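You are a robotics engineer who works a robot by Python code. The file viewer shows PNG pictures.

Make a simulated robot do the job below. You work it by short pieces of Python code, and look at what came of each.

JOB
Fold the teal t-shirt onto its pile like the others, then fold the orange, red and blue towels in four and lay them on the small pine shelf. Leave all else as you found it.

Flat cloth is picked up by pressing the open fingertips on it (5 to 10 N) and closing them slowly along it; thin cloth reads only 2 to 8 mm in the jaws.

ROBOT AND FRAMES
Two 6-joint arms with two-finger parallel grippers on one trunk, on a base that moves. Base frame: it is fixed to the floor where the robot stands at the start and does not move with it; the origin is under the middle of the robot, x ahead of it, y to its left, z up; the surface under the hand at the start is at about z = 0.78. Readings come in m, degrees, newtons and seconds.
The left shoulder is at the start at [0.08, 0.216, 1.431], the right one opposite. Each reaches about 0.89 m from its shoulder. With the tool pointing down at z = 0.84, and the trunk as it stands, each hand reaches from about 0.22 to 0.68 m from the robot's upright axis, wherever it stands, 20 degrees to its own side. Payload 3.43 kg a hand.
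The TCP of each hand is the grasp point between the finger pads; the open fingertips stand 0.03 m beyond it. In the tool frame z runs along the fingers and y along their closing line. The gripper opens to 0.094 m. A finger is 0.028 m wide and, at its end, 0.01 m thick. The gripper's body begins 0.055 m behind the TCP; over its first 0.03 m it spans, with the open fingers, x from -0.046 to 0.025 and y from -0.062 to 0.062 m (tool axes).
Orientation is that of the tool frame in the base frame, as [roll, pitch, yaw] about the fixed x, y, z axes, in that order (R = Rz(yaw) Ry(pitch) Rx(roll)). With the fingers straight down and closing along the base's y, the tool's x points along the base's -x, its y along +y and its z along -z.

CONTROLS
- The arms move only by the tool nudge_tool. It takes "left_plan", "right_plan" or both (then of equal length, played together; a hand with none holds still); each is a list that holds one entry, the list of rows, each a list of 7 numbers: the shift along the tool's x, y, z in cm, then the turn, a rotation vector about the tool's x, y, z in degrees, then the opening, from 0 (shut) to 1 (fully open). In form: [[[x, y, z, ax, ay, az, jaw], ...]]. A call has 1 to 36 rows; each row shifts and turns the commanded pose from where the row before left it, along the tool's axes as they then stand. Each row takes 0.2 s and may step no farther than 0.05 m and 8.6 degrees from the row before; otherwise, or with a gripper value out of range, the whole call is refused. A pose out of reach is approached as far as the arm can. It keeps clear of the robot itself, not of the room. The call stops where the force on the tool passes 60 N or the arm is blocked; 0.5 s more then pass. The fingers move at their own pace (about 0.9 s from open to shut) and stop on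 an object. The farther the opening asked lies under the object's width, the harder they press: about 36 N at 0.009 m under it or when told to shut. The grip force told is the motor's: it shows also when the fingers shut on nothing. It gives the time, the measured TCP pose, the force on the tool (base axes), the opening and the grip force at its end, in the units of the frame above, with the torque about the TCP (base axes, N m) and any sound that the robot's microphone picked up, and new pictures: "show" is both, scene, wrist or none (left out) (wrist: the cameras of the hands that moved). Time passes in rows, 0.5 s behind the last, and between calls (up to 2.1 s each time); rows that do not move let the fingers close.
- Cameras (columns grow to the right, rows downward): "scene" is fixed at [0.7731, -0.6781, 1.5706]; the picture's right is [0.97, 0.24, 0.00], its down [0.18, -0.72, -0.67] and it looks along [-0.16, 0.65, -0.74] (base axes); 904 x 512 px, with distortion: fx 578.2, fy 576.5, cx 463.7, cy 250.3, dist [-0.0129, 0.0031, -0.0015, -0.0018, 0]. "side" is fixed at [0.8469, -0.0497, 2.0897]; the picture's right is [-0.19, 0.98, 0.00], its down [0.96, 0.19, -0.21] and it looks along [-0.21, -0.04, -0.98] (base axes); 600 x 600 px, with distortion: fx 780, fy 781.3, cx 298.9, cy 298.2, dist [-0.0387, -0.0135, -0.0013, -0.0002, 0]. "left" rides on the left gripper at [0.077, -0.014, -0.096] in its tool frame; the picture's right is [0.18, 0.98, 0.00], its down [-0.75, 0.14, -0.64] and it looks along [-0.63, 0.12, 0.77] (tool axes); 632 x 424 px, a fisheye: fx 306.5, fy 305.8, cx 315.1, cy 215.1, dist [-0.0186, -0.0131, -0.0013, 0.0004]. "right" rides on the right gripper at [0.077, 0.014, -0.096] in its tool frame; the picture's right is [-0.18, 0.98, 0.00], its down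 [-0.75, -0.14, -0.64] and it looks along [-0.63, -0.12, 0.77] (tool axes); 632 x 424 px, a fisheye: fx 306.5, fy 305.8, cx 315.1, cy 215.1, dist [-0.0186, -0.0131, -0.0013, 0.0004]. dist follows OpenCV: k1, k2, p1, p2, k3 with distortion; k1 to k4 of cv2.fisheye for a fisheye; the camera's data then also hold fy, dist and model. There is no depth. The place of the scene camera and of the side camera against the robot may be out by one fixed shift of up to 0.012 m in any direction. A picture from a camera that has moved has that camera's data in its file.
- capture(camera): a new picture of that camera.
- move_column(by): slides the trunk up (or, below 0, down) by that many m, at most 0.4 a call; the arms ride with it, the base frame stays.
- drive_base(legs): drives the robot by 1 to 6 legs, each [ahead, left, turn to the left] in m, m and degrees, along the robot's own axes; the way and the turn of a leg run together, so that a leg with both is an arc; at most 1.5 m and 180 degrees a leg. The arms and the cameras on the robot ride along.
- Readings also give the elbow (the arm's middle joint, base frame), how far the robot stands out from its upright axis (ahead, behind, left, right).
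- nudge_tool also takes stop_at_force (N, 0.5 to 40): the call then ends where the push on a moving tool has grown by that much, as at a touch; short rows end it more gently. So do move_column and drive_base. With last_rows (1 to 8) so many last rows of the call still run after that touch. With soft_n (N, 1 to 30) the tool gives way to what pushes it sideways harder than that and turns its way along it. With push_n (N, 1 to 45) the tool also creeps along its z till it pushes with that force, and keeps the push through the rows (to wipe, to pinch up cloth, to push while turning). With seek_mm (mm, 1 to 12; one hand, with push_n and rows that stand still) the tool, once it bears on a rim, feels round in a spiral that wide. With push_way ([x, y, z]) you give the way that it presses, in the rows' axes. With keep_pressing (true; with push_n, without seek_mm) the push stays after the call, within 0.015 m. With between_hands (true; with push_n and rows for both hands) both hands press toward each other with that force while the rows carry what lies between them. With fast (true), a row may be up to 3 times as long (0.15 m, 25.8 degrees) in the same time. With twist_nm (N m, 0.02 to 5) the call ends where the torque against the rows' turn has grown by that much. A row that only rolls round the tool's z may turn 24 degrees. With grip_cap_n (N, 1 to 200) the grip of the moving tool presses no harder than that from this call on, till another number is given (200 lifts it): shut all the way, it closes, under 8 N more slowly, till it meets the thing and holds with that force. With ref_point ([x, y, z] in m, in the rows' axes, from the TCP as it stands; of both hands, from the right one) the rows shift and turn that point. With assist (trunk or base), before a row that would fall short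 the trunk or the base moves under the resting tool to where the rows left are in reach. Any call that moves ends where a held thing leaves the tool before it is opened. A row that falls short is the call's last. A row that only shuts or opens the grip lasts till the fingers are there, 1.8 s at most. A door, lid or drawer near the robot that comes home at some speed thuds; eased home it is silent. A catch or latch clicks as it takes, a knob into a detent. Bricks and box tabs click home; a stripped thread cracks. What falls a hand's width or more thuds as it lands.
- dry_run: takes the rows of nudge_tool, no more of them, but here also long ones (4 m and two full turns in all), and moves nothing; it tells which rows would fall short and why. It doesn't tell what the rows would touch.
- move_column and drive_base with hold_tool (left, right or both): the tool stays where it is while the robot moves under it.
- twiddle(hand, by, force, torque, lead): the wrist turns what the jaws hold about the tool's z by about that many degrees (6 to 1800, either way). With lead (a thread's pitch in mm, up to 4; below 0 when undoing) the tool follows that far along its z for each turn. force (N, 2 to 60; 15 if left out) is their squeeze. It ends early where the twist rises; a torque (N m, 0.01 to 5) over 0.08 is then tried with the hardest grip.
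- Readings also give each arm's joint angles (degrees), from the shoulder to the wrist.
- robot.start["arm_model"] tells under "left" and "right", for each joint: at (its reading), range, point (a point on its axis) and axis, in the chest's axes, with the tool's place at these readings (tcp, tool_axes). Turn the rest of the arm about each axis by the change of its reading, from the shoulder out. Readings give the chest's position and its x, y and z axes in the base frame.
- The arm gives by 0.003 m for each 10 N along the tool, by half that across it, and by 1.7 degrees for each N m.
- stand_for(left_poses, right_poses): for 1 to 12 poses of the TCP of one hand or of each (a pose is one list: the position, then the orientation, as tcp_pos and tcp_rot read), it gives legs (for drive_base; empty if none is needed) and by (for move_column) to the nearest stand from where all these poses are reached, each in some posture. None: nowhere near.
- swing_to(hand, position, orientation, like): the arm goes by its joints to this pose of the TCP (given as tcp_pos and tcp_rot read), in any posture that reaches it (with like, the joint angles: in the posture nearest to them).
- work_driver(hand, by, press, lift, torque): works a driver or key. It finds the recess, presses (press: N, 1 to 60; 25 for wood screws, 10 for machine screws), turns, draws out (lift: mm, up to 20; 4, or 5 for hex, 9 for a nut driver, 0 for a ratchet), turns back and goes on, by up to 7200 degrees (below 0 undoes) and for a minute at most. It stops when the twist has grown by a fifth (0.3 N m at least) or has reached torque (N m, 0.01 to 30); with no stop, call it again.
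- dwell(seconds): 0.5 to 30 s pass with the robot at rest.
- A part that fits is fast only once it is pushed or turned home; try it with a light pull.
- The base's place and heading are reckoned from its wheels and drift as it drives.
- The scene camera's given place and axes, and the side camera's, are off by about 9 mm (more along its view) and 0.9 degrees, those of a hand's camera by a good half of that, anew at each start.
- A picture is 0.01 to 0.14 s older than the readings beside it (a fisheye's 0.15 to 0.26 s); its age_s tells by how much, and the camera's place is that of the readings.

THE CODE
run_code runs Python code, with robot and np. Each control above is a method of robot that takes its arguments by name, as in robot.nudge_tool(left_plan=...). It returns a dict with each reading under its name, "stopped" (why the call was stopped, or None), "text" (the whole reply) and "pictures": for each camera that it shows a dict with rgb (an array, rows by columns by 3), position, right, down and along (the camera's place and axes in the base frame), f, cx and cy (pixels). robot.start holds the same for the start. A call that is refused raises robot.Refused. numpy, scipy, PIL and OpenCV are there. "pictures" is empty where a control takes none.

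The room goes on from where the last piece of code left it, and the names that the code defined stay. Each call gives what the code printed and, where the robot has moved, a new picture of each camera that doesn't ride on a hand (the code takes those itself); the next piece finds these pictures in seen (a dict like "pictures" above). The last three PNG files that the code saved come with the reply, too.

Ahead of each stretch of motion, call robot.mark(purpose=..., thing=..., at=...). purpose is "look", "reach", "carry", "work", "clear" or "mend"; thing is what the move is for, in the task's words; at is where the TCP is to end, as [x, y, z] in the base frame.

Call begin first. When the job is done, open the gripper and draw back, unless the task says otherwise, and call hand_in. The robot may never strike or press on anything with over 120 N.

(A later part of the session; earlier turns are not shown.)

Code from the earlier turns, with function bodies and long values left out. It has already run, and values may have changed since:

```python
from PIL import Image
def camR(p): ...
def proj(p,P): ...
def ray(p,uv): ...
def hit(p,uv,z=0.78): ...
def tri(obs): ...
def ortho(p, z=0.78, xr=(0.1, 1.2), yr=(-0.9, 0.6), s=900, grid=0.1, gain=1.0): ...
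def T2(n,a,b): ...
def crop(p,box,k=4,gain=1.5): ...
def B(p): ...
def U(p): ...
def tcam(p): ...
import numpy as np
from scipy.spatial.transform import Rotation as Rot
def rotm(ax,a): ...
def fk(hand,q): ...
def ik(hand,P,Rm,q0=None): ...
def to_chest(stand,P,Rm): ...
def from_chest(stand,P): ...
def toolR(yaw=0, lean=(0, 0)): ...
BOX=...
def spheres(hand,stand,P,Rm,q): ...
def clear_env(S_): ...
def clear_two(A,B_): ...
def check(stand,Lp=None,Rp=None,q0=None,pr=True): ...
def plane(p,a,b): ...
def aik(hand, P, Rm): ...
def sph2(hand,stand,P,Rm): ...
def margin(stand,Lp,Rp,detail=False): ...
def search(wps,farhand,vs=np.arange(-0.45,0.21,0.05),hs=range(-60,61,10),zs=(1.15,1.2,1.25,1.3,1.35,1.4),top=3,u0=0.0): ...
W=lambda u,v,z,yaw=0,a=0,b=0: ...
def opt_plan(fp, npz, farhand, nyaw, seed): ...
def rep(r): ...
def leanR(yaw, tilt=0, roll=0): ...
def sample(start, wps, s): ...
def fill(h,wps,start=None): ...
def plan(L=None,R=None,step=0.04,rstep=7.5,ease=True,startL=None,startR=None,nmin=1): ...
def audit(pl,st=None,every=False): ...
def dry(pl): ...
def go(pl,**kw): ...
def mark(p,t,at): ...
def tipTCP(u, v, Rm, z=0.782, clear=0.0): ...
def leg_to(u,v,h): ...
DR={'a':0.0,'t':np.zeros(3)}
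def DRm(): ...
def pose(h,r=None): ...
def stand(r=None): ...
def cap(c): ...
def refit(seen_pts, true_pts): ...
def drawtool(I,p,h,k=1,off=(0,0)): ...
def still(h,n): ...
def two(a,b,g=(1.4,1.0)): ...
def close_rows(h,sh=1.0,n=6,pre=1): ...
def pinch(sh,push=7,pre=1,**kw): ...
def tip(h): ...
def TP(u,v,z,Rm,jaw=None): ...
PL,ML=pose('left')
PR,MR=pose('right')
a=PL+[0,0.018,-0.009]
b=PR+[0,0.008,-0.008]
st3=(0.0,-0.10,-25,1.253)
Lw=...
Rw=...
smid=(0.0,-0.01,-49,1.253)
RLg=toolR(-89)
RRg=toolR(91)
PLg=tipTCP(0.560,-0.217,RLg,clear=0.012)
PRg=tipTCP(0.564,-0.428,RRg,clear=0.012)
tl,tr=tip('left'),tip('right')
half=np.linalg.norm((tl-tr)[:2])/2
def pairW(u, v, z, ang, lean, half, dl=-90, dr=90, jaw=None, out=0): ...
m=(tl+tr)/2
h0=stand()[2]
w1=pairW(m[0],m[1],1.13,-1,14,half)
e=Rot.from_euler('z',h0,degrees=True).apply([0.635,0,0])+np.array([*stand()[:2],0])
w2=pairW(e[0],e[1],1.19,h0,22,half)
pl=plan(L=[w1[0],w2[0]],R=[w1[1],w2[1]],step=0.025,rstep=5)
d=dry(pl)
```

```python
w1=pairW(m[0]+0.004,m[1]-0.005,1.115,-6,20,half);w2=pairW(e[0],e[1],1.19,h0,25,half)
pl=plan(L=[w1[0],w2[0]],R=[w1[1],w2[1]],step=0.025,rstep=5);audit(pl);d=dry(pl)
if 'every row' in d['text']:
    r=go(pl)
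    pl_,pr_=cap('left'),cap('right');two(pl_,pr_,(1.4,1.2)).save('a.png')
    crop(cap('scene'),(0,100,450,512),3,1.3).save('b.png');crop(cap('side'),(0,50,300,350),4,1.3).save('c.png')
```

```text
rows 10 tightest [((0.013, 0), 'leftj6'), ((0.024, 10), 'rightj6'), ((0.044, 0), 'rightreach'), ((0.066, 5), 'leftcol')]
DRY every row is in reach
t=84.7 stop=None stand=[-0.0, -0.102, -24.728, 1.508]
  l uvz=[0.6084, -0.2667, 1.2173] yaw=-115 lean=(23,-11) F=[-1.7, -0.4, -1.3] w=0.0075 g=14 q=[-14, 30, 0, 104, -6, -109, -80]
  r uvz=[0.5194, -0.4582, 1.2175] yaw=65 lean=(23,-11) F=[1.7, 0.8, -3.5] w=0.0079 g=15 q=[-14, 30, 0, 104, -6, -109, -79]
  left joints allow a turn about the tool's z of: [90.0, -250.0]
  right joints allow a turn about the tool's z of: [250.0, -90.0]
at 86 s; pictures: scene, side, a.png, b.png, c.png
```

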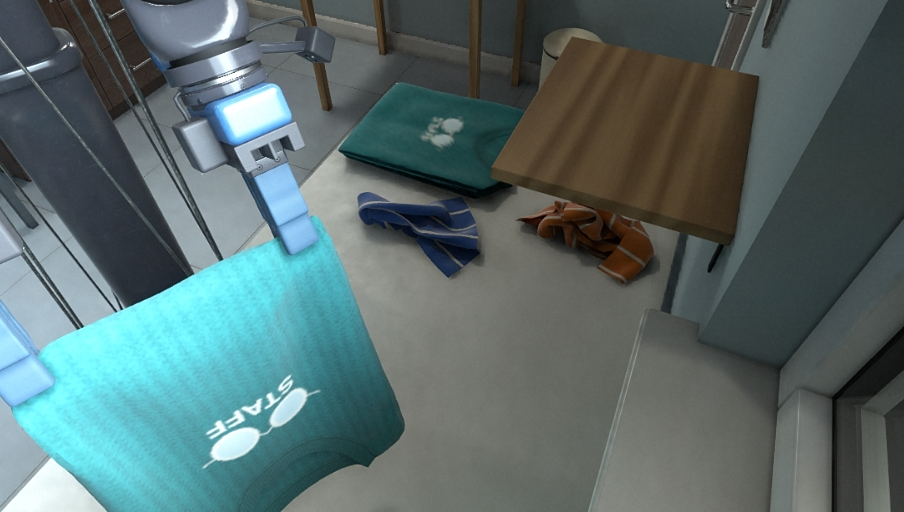

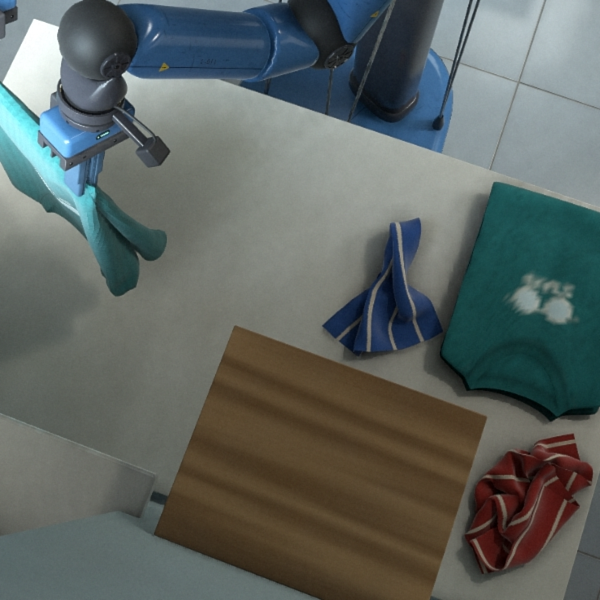

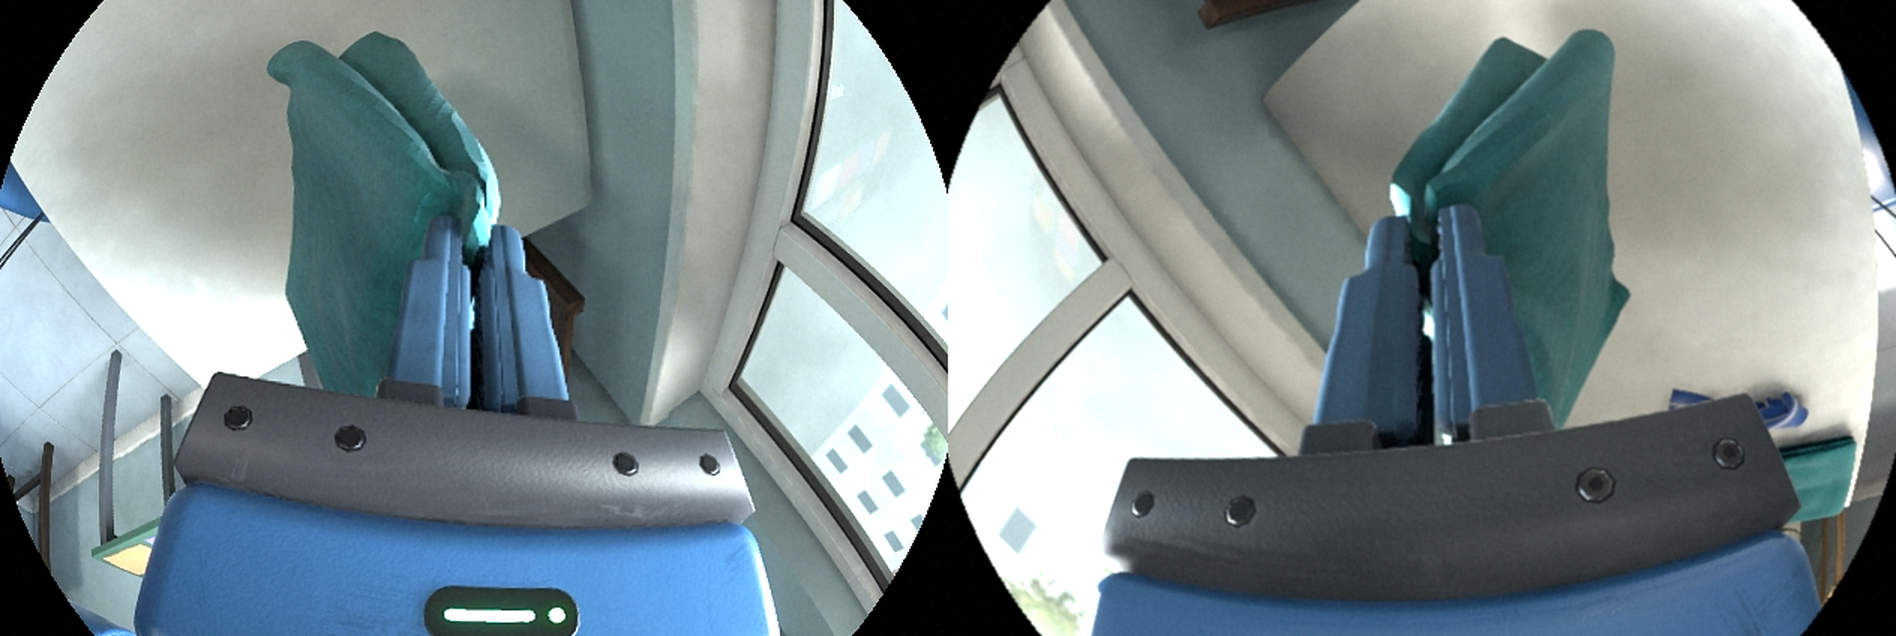

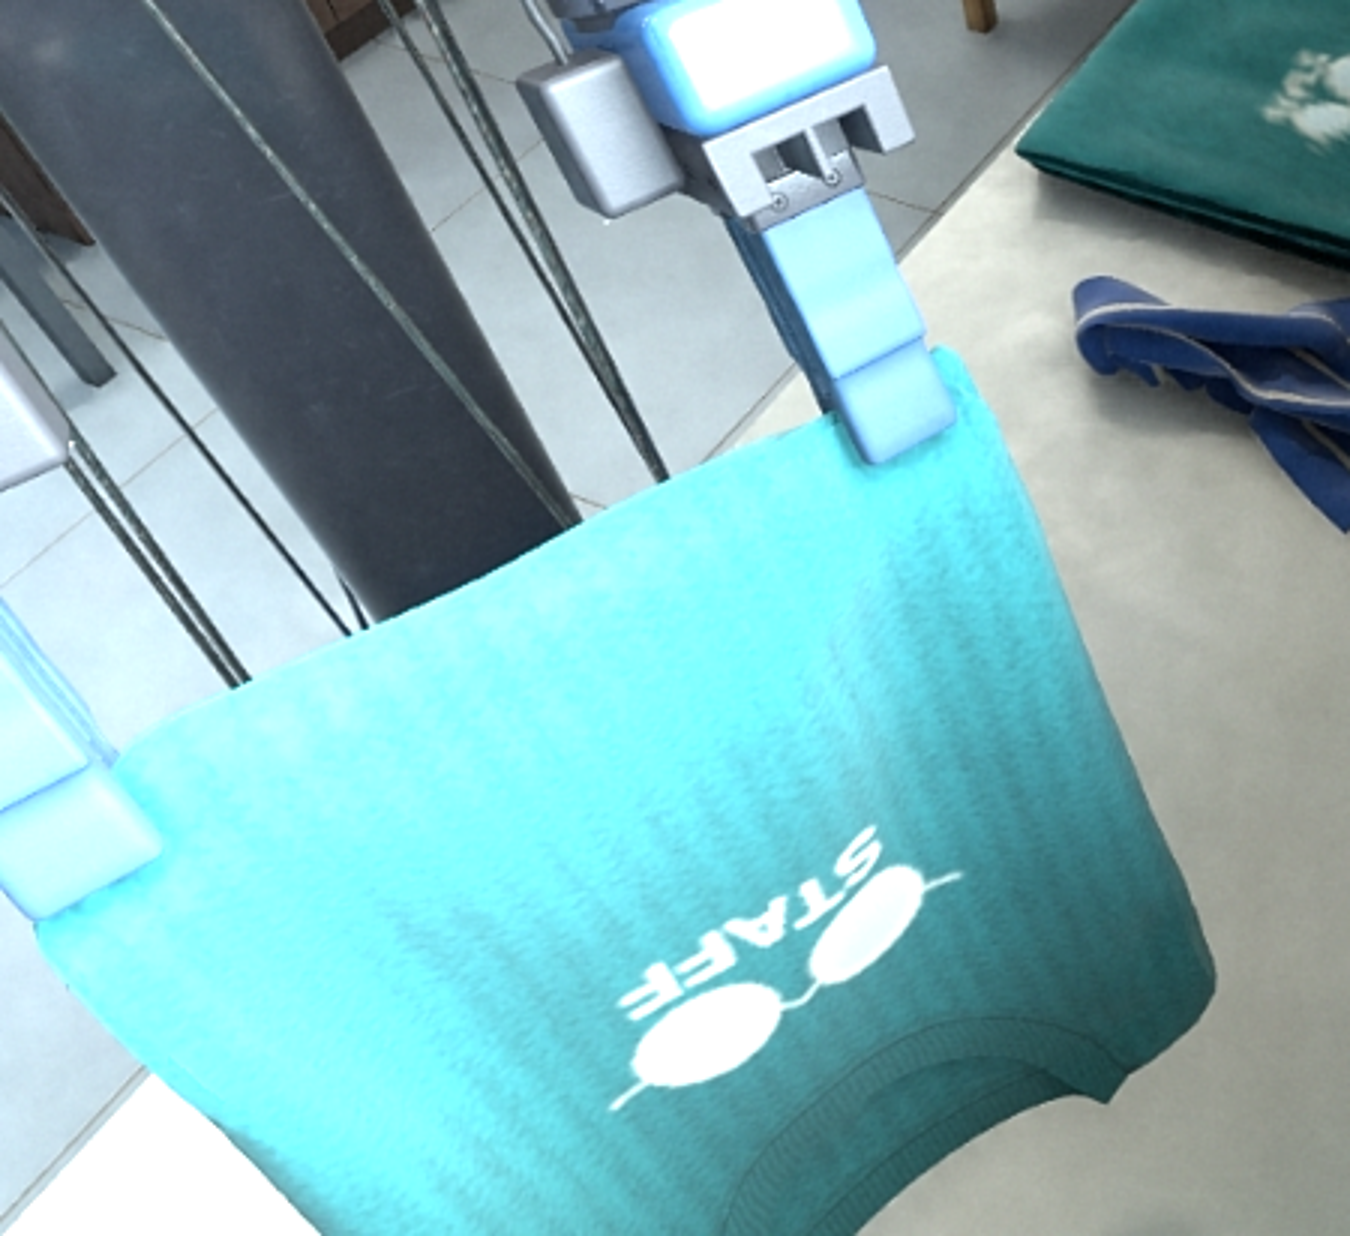

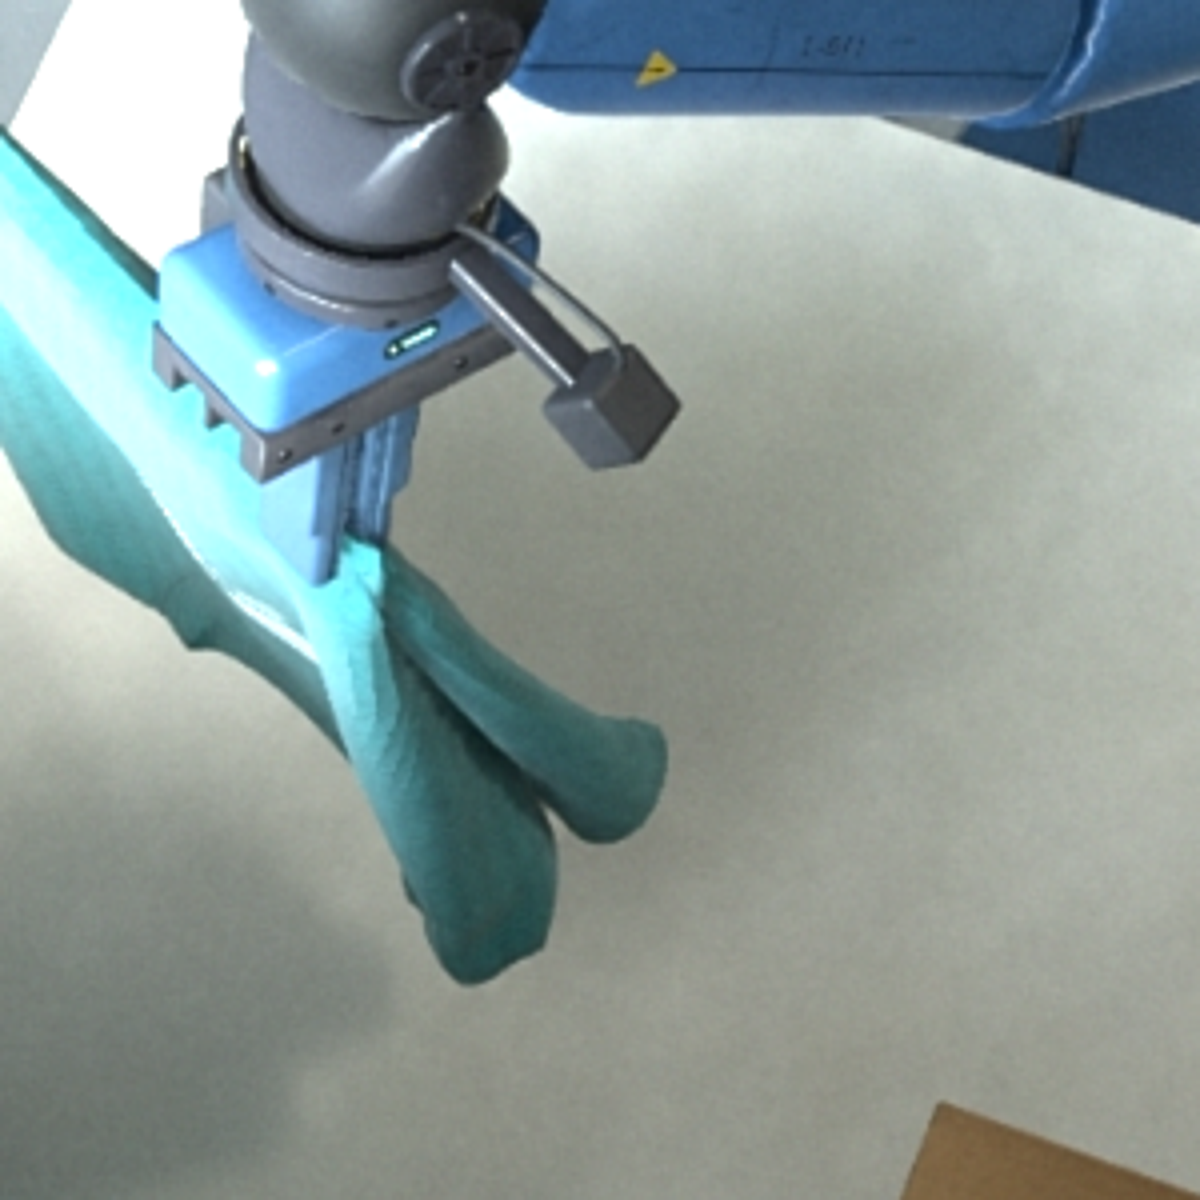

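```python
def sim_leg(leg,n=8,pr=True):
    s=stand();loc={h:to_chest(s,*pose(h)) for h in ('left','right')};out=[]
    for f in np.linspace(0,1,n+1):
        t=np.radians(leg[2])*f
        d=(np.array([[np.sin(t),-(1-np.cos(t))],[1-np.cos(t),np.sin(t)]])/t if abs(t)>1e-4 else np.eye(2))@np.array(leg[:2])*f
        d=Rot.from_euler('z',s[2],degrees=True).apply([d[0],d[1],0]);s2=(s[0]+d[0],s[1]+d[1],s[2]+leg[2]*f,s[3])
        Rz=Rot.from_euler('z',s2[2],degrees=True).as_matrix();a=[(from_chest(s2,loc[h][0]),Rz@loc[h][1]) for h in ('left','right')]
        env=9
        for h,x in zip(('left','right'),a):
            k,c,r_=sph2(h,s2,*x)
            for nme,(lo,hi) in BOX.items(): env=min(env,(np.linalg.norm(np.maximum(0,np.maximum(np.array(lo)-c,c-np.array(hi))),axis=1)-r_).min())
        if pr: print(np.round(s2,2).tolist(),a[0][0].round(2).tolist(),a[1][0].round(2).tolist(),'room',round(env,3))
        out.append(env)
    return min(out)
leg=leg_to(-0.115,0.372,0)
if sim_leg(leg)>0.03:
    mark('carry','teal t-shirt',(0.51,0.477,1.217))
    r=rep(robot.drive_base(legs=[leg]))
    pl_,pr_=cap('left'),cap('right');two(pl_,pr_,(1.4,1.2)).save('a.png')
    A=ortho(pl_,z=0.815,gain=1.6,xr=(0.1,0.95),yr=(0.0,0.7),s=1200,grid=0.05);B_=ortho(pr_,z=0.815,gain=1.3,xr=(0.1,0.95),yr=(0.0,0.7),s=1200,grid=0.05)
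    Image.fromarray(np.hstack([np.array(A),np.array(B_)])).save('c.png')
```

```text
[-0.0, -0.1, -24.73, 1.51] [0.61, -0.27, 1.22] [0.52, -0.46, 1.22] room 0.202
[-0.0, -0.04, -21.64, 1.51] [0.61, -0.17, 1.22] [0.53, -0.37, 1.22] room 0.176
[-0.01, 0.02, -18.55, 1.51] [0.61, -0.08, 1.22] [0.55, -0.28, 1.22] room 0.158
[-0.02, 0.08, -15.45, 1.51] [0.61, 0.02, 1.22] [0.55, -0.19, 1.22] room 0.159
[-0.03, 0.14, -12.36, 1.51] [0.6, 0.11, 1.22] [0.55, -0.1, 1.22] room 0.164
[-0.05, 0.2, -9.27, 1.51] [0.58, 0.2, 1.22] [0.55, -0.0, 1.22] room 0.172
[-0.07, 0.26, -6.18, 1.51] [0.56, 0.3, 1.22] [0.54, 0.09, 1.22] room 0.185
[-0.09, 0.32, -3.09, 1.51] [0.54, 0.39, 1.22] [0.52, 0.18, 1.22] room 0.209
[-0.11, 0.37, 0.0, 1.51] [0.51, 0.48, 1.22] [0.51, 0.27, 1.22] room 0.223
t=89.9 stop=None stand=[-0.115, 0.383, 0.789, 1.508]
  l uvz=[0.5048, 0.4971, 1.217] yaw=-89 lean=(25,0) F=[-1.0, -1.3, -2.5] w=0.0075 g=14 q=[-14, 30, 0, 104, -6, -109, -80]
  r uvz=[0.5076, 0.2858, 1.2171] yaw=90 lean=(25,0) F=[1.6, 2.9, -3.6] w=0.0078 g=15 q=[-14, 30, 0, 104, -6, -109, -79]
at 90 s; pictures: scene, side, a.png, c.png
```

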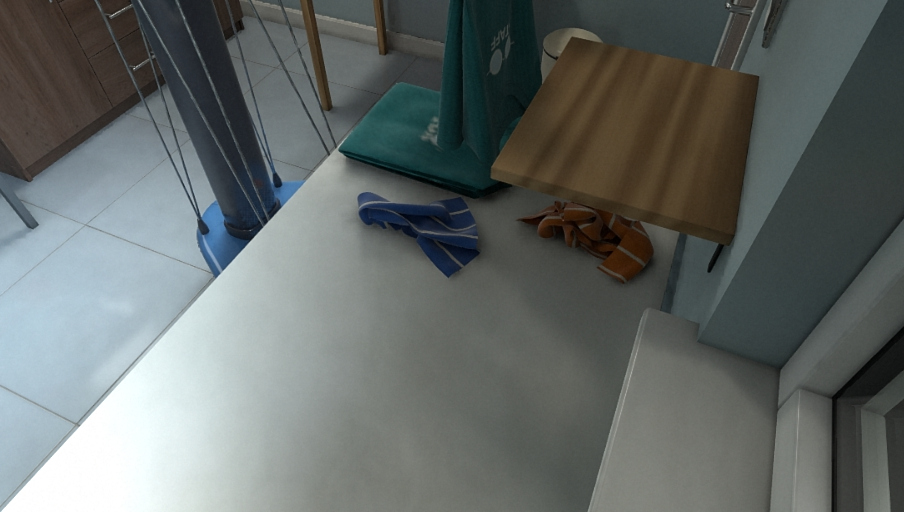

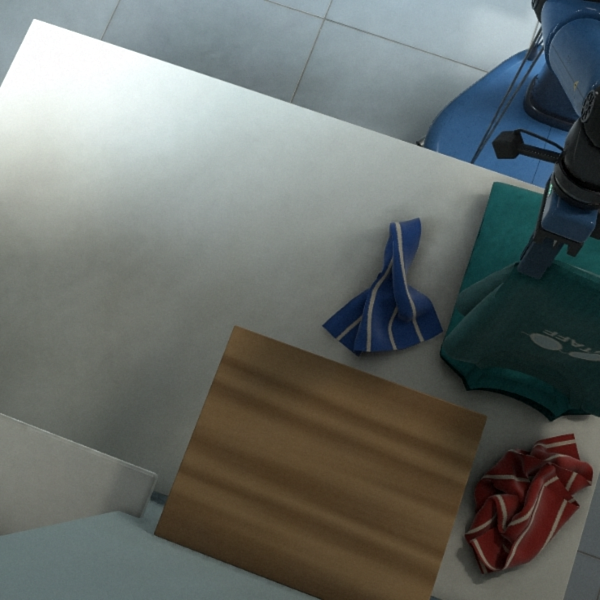

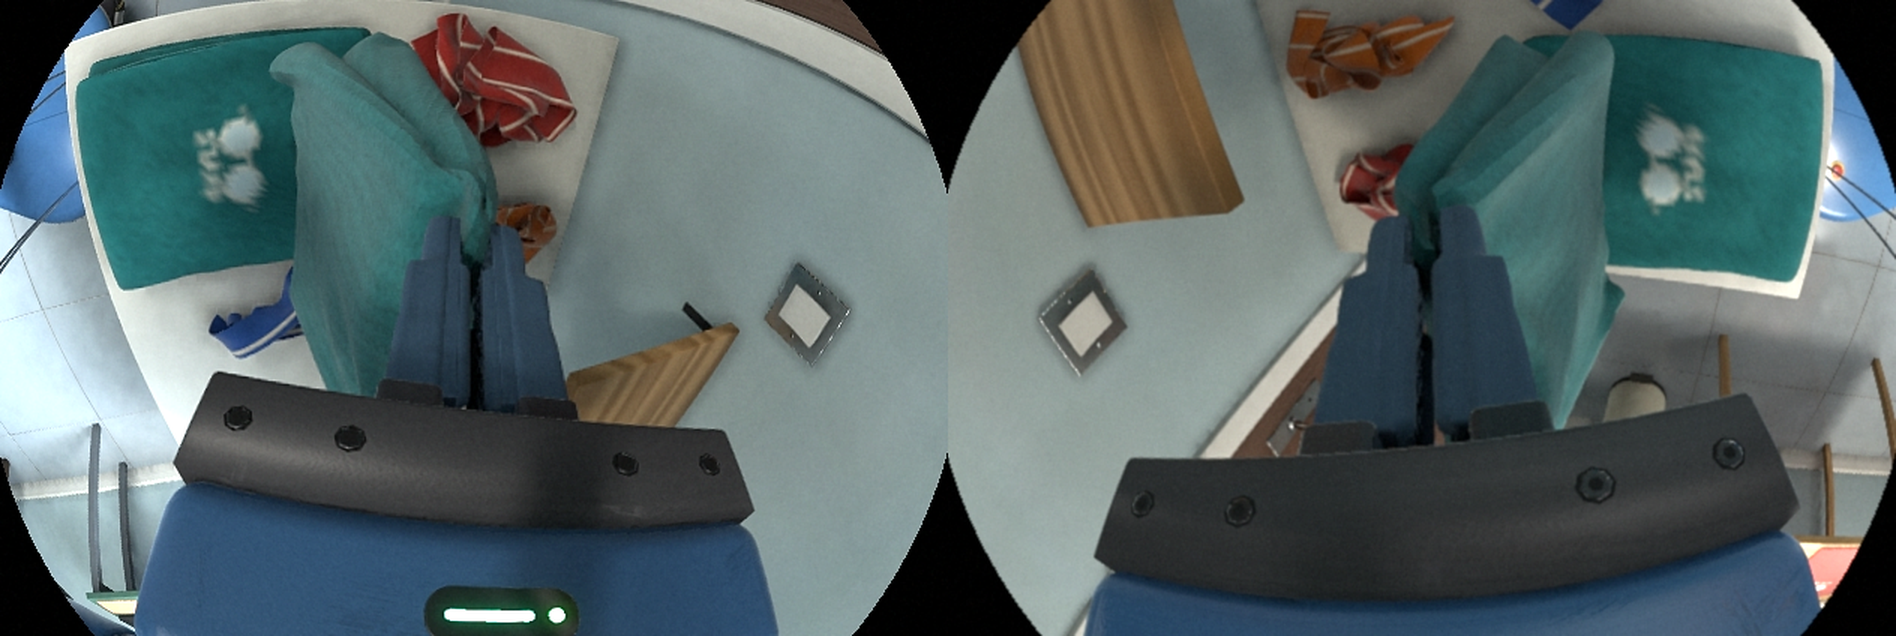

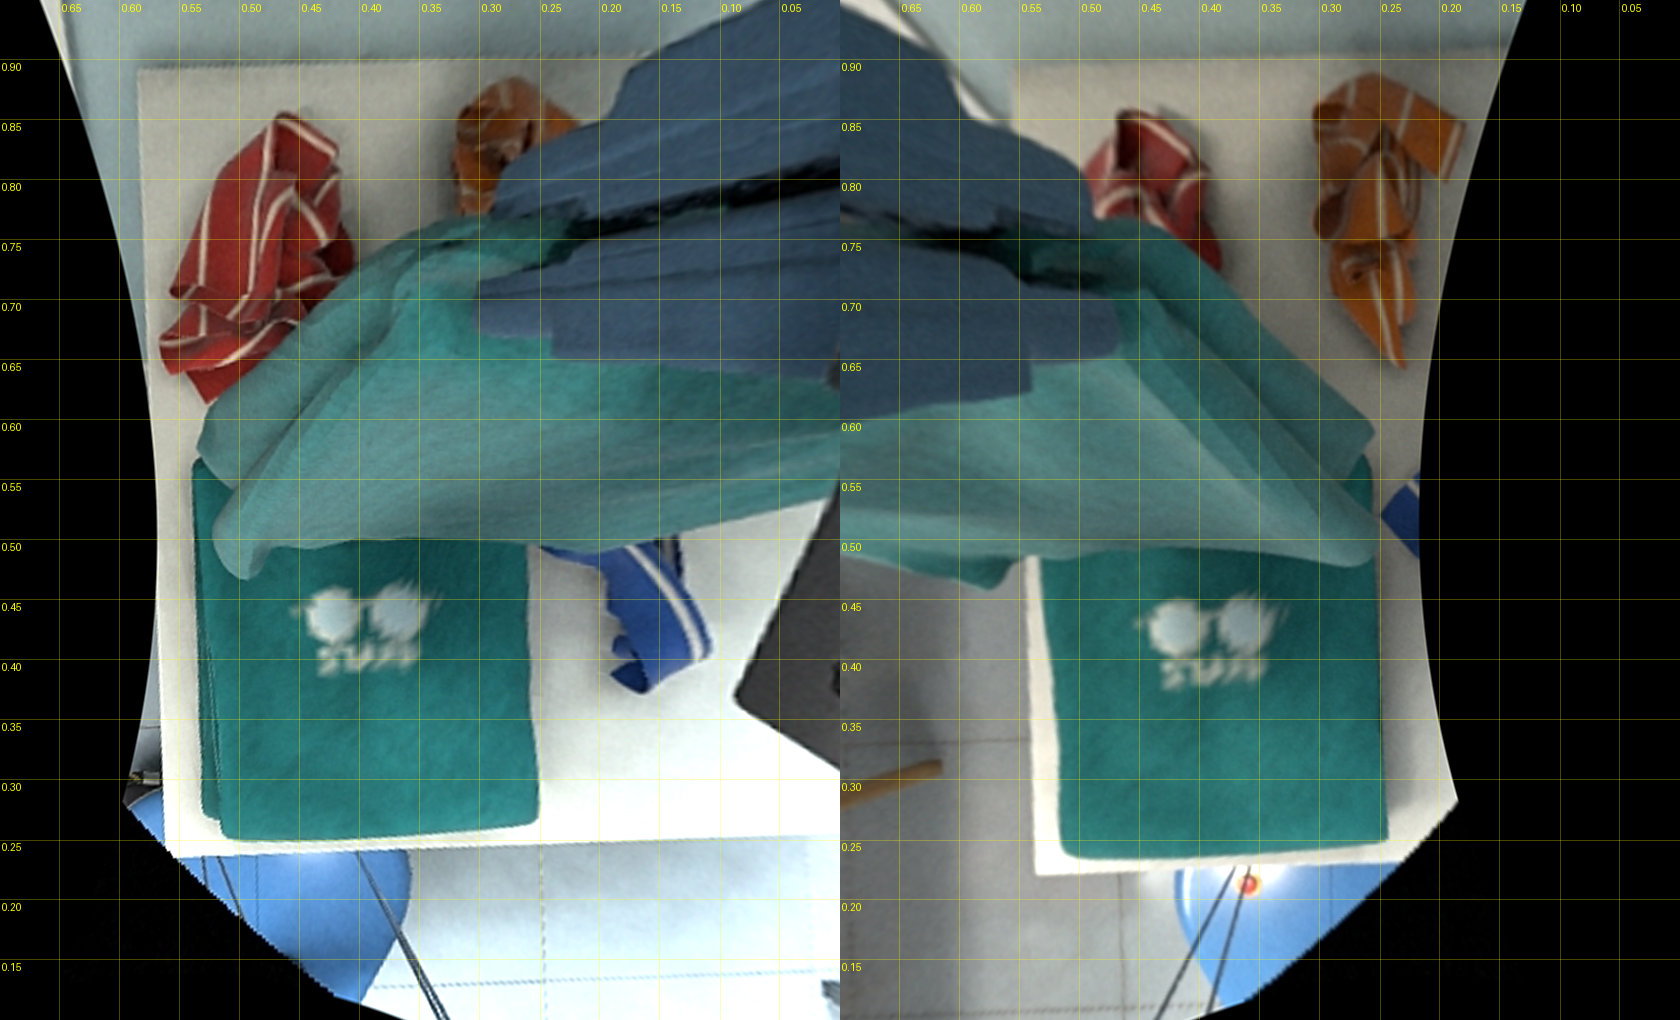

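```python
def refit2(ang,seen_pts,true_pts):
    Rz=Rot.from_euler('z',ang,degrees=True).as_matrix();a=np.array(seen_pts,float)@Rz[:2,:2].T
    d=np.array(true_pts,float)-a;t=np.r_[d.mean(0),0]
    DR['a']+=ang;DR['t']=Rz@DR['t']+t;print('drift',round(DR['a'],2),DR['t'].round(4),'res',(d-d.mean(0)).round(4).tolist())
refit2(-1.9,[(0.256,0.246),(0.432,0.422),(0.434,0.364)],[(0.271,0.232),(0.452,0.398),(0.453,0.343)])
print(np.round(stand(),3),tip('left'),tip('right'))
vc=0.371
path=[(0.60,1.19,28),(0.642,1.175,30),(0.60,1.105,30),(0.455,0.96,32),(0.34,0.865,40),(0.294,0.839,45)]
Ws=[pairW(u,vc,z,0,l,half) for u,z,l in path]
pl=plan(L=[w[0] for w in Ws],R=[w[1] for w in Ws],step=0.024,rstep=5);audit(pl);d=dry(pl)
if 'every row' in d['text']:
    mark('carry','teal t-shirt',Ws[-1][0][0]);r=go(pl)
    pl_,pr_=cap('left'),cap('right');two(pl_,pr_,(1.5,1.4)).save('a.png')
    ortho(cap('side'),z=0.83,gain=1.6,xr=(0.2,0.75),yr=(0.1,0.6),s=1800,grid=0.05).save('b.png')
    crop(cap('scene'),(300,30,560,230),5,1.5).save('c.png')
```

```text
drift 0.5 [ 0.0037 -0.01    0.    ] res [[0.0002, 0.0017], [-0.0006, -0.0024], [0.0004, 0.0007]]
[-0.096  0.379 -1.111  1.508] [0.54056995 0.47278121 1.1898331 ] [0.53635313 0.26145355 1.18993298]
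rows 27 tightest [((0.024, 0), 'leftj6'), ((0.024, 0), 'rightj6'), ((0.042, 27), 'leftcol'), ((0.045, 27), 'rightcol'), ((0.085, 27), 'lefttable')]
DRY every row is in reach
t=98.0 stop=None stand=[-0.097, 0.381, -1.105, 1.508]
  l uvz=[0.272, 0.4773, 0.8607] yaw=-90 lean=(45,-0) F=[-0.2, -2.9, -1.6] w=0.0074 g=13 q=[-39, -22, 0, 90, -44, -40, -22]
  r uvz=[0.2713, 0.2667, 0.8612] yaw=90 lean=(45,0) F=[2.3, 1.7, -1.8] w=0.0078 g=16 q=[-36, -22, 0, 90, -42, -36, -28]
  left joints allow a turn about the tool's z of: [150.0, -190.0]
  right joints allow a turn about the tool's z of: [200.0, -140.0]
at 98 s; pictures: scene, side, a.png, b.png, c.png
```

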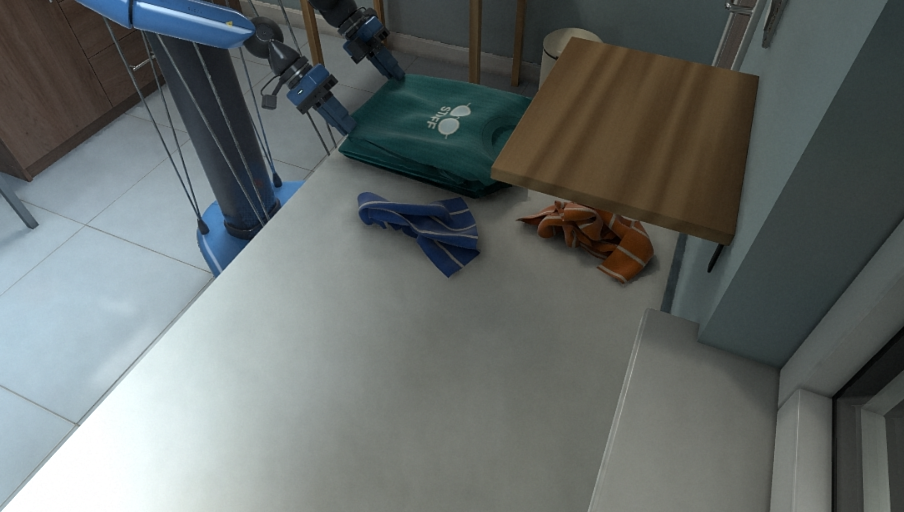

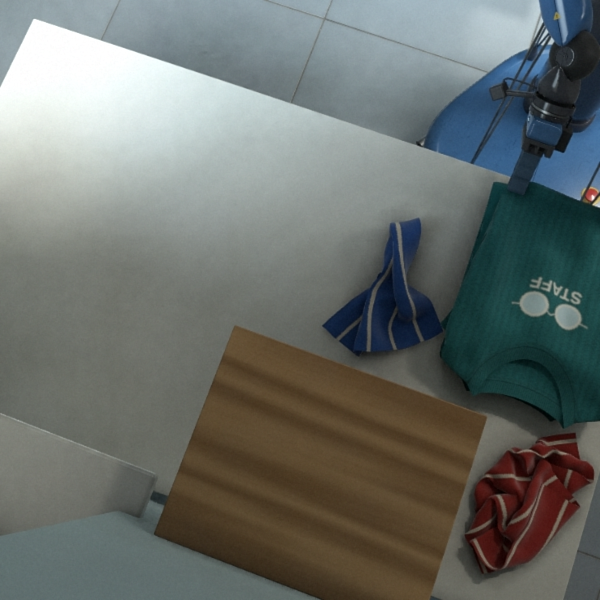

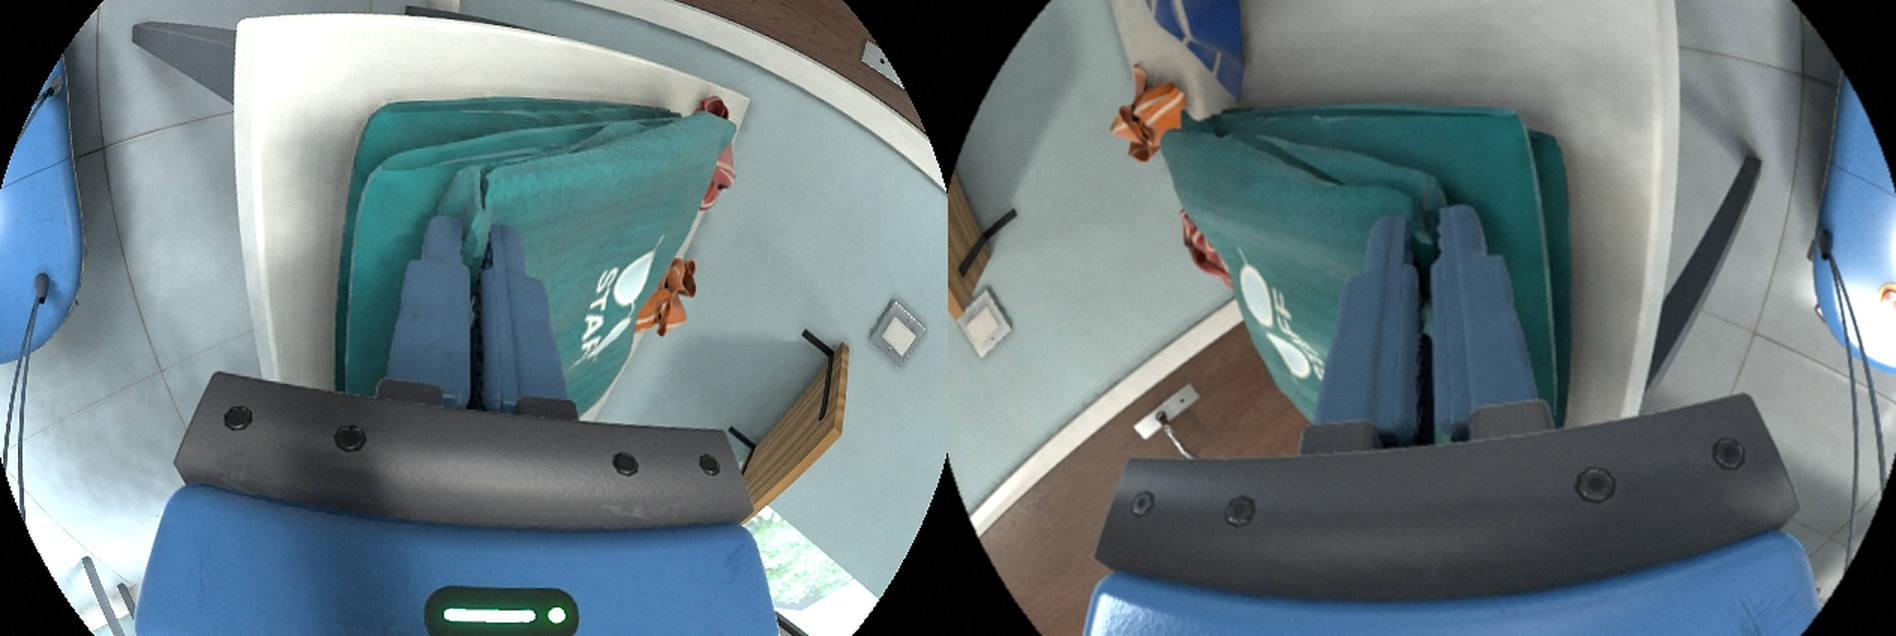

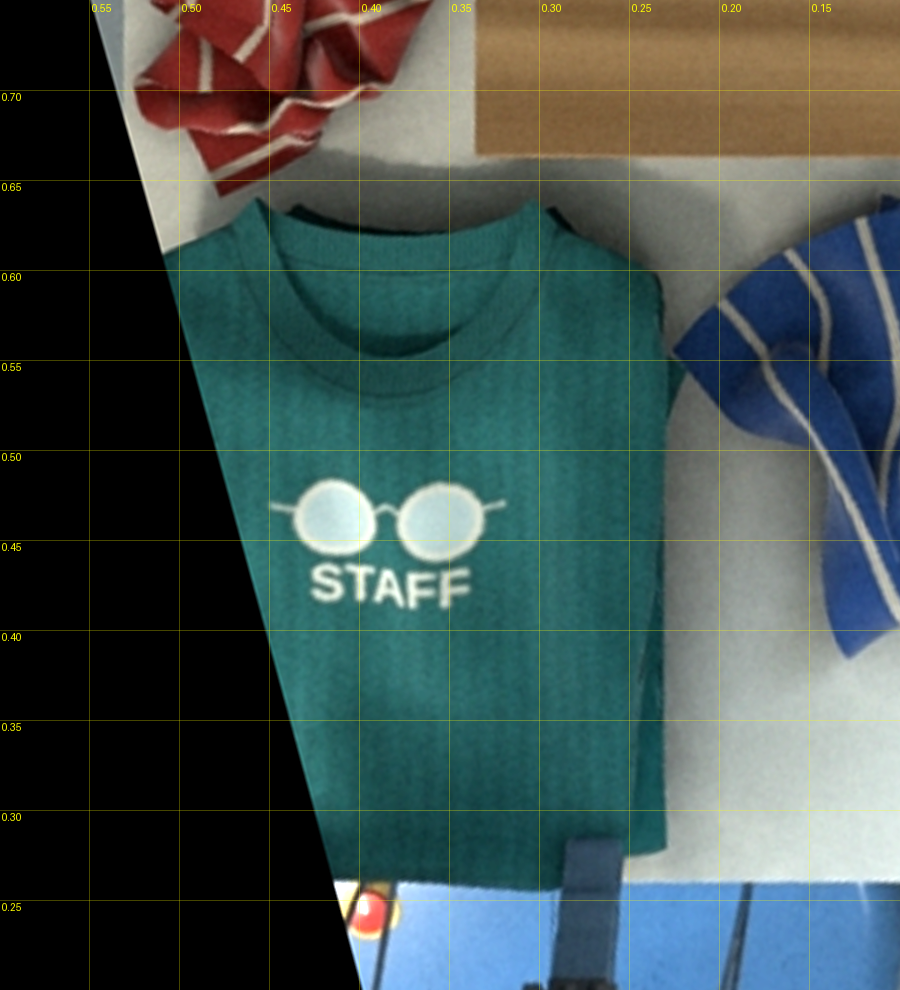

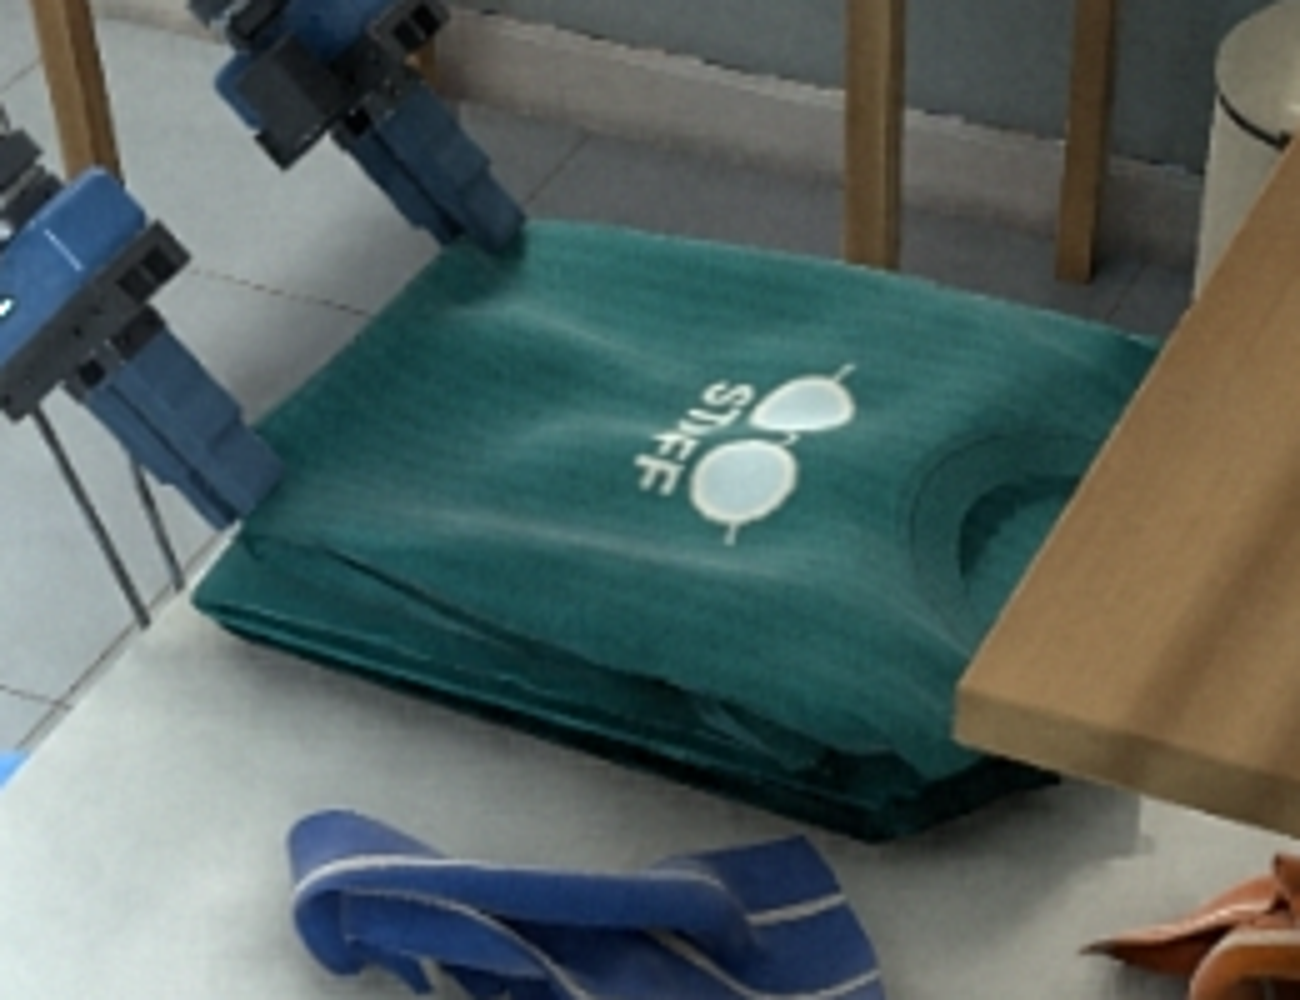

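```python
PL,ML=pose('left');PR,MR=pose('right')
def rel(P,M,up,extra):
    a=P+[0.002,0,-0.008];b=a+0.010*up
    return [(a,M,0),(b,M,0.03),(b+[-0.034,0,0.010],M,0.03)]+extra
Lw=rel(PL,ML,ML[:,1],[(np.array([.245,.48,.93]),toolR(-80,(25,0)),0.04)])
Rw=rel(PR,MR,-MR[:,1],[(np.array([.245,.255,.93]),toolR(80,(25,0)),0.04)])
pl=plan(L=Lw,R=Rw,step=0.022,rstep=8);audit(pl);d=dry(pl)
if 'every row' in d['text']:
    mark('clear','teal t-shirt',Lw[-1][0]);r=go(pl)
    pl_,pr_=cap('left'),cap('right');two(pl_,pr_,(1.5,1.4)).save('a.png')
    ortho(cap('side'),z=0.83,gain=1.6,xr=(0.2,0.75),yr=(0.1,0.6),s=1800,grid=0.05).save('b.png')
    crop(cap('scene'),(320,50,680,310),5,1.5).save('c.png')
```

```text
rows 8 tightest [((0.036, 4), 'leftcol'), ((0.041, 4), 'rightcol'), ((0.078, 1), 'lefttable'), ((0.118, 5), 'two')]
DRY every row is in reach
t=100.0 stop=None stand=[-0.097, 0.381, -1.105, 1.508]
  l uvz=[0.2447, 0.4792, 0.9293] yaw=-79 lean=(25,0) F=[-0.1, -0.0, -1.9] w=0.0400 g=0 q=[-33, -23, 0, 112, -15, -68, -42]
  r uvz=[0.2453, 0.2554, 0.9303] yaw=79 lean=(25,-0) F=[0.6, 1.8, -2.2] w=0.0398 g=0 q=[-28, -24, 0, 113, -12, -66, -51]
  left joints allow a turn about the tool's z of: [130.0, -210.0]
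  right joints allow a turn about the tool's z of: [220.0, -120.0]
at 100 s; pictures: scene, side, a.png, b.png, c.png
```

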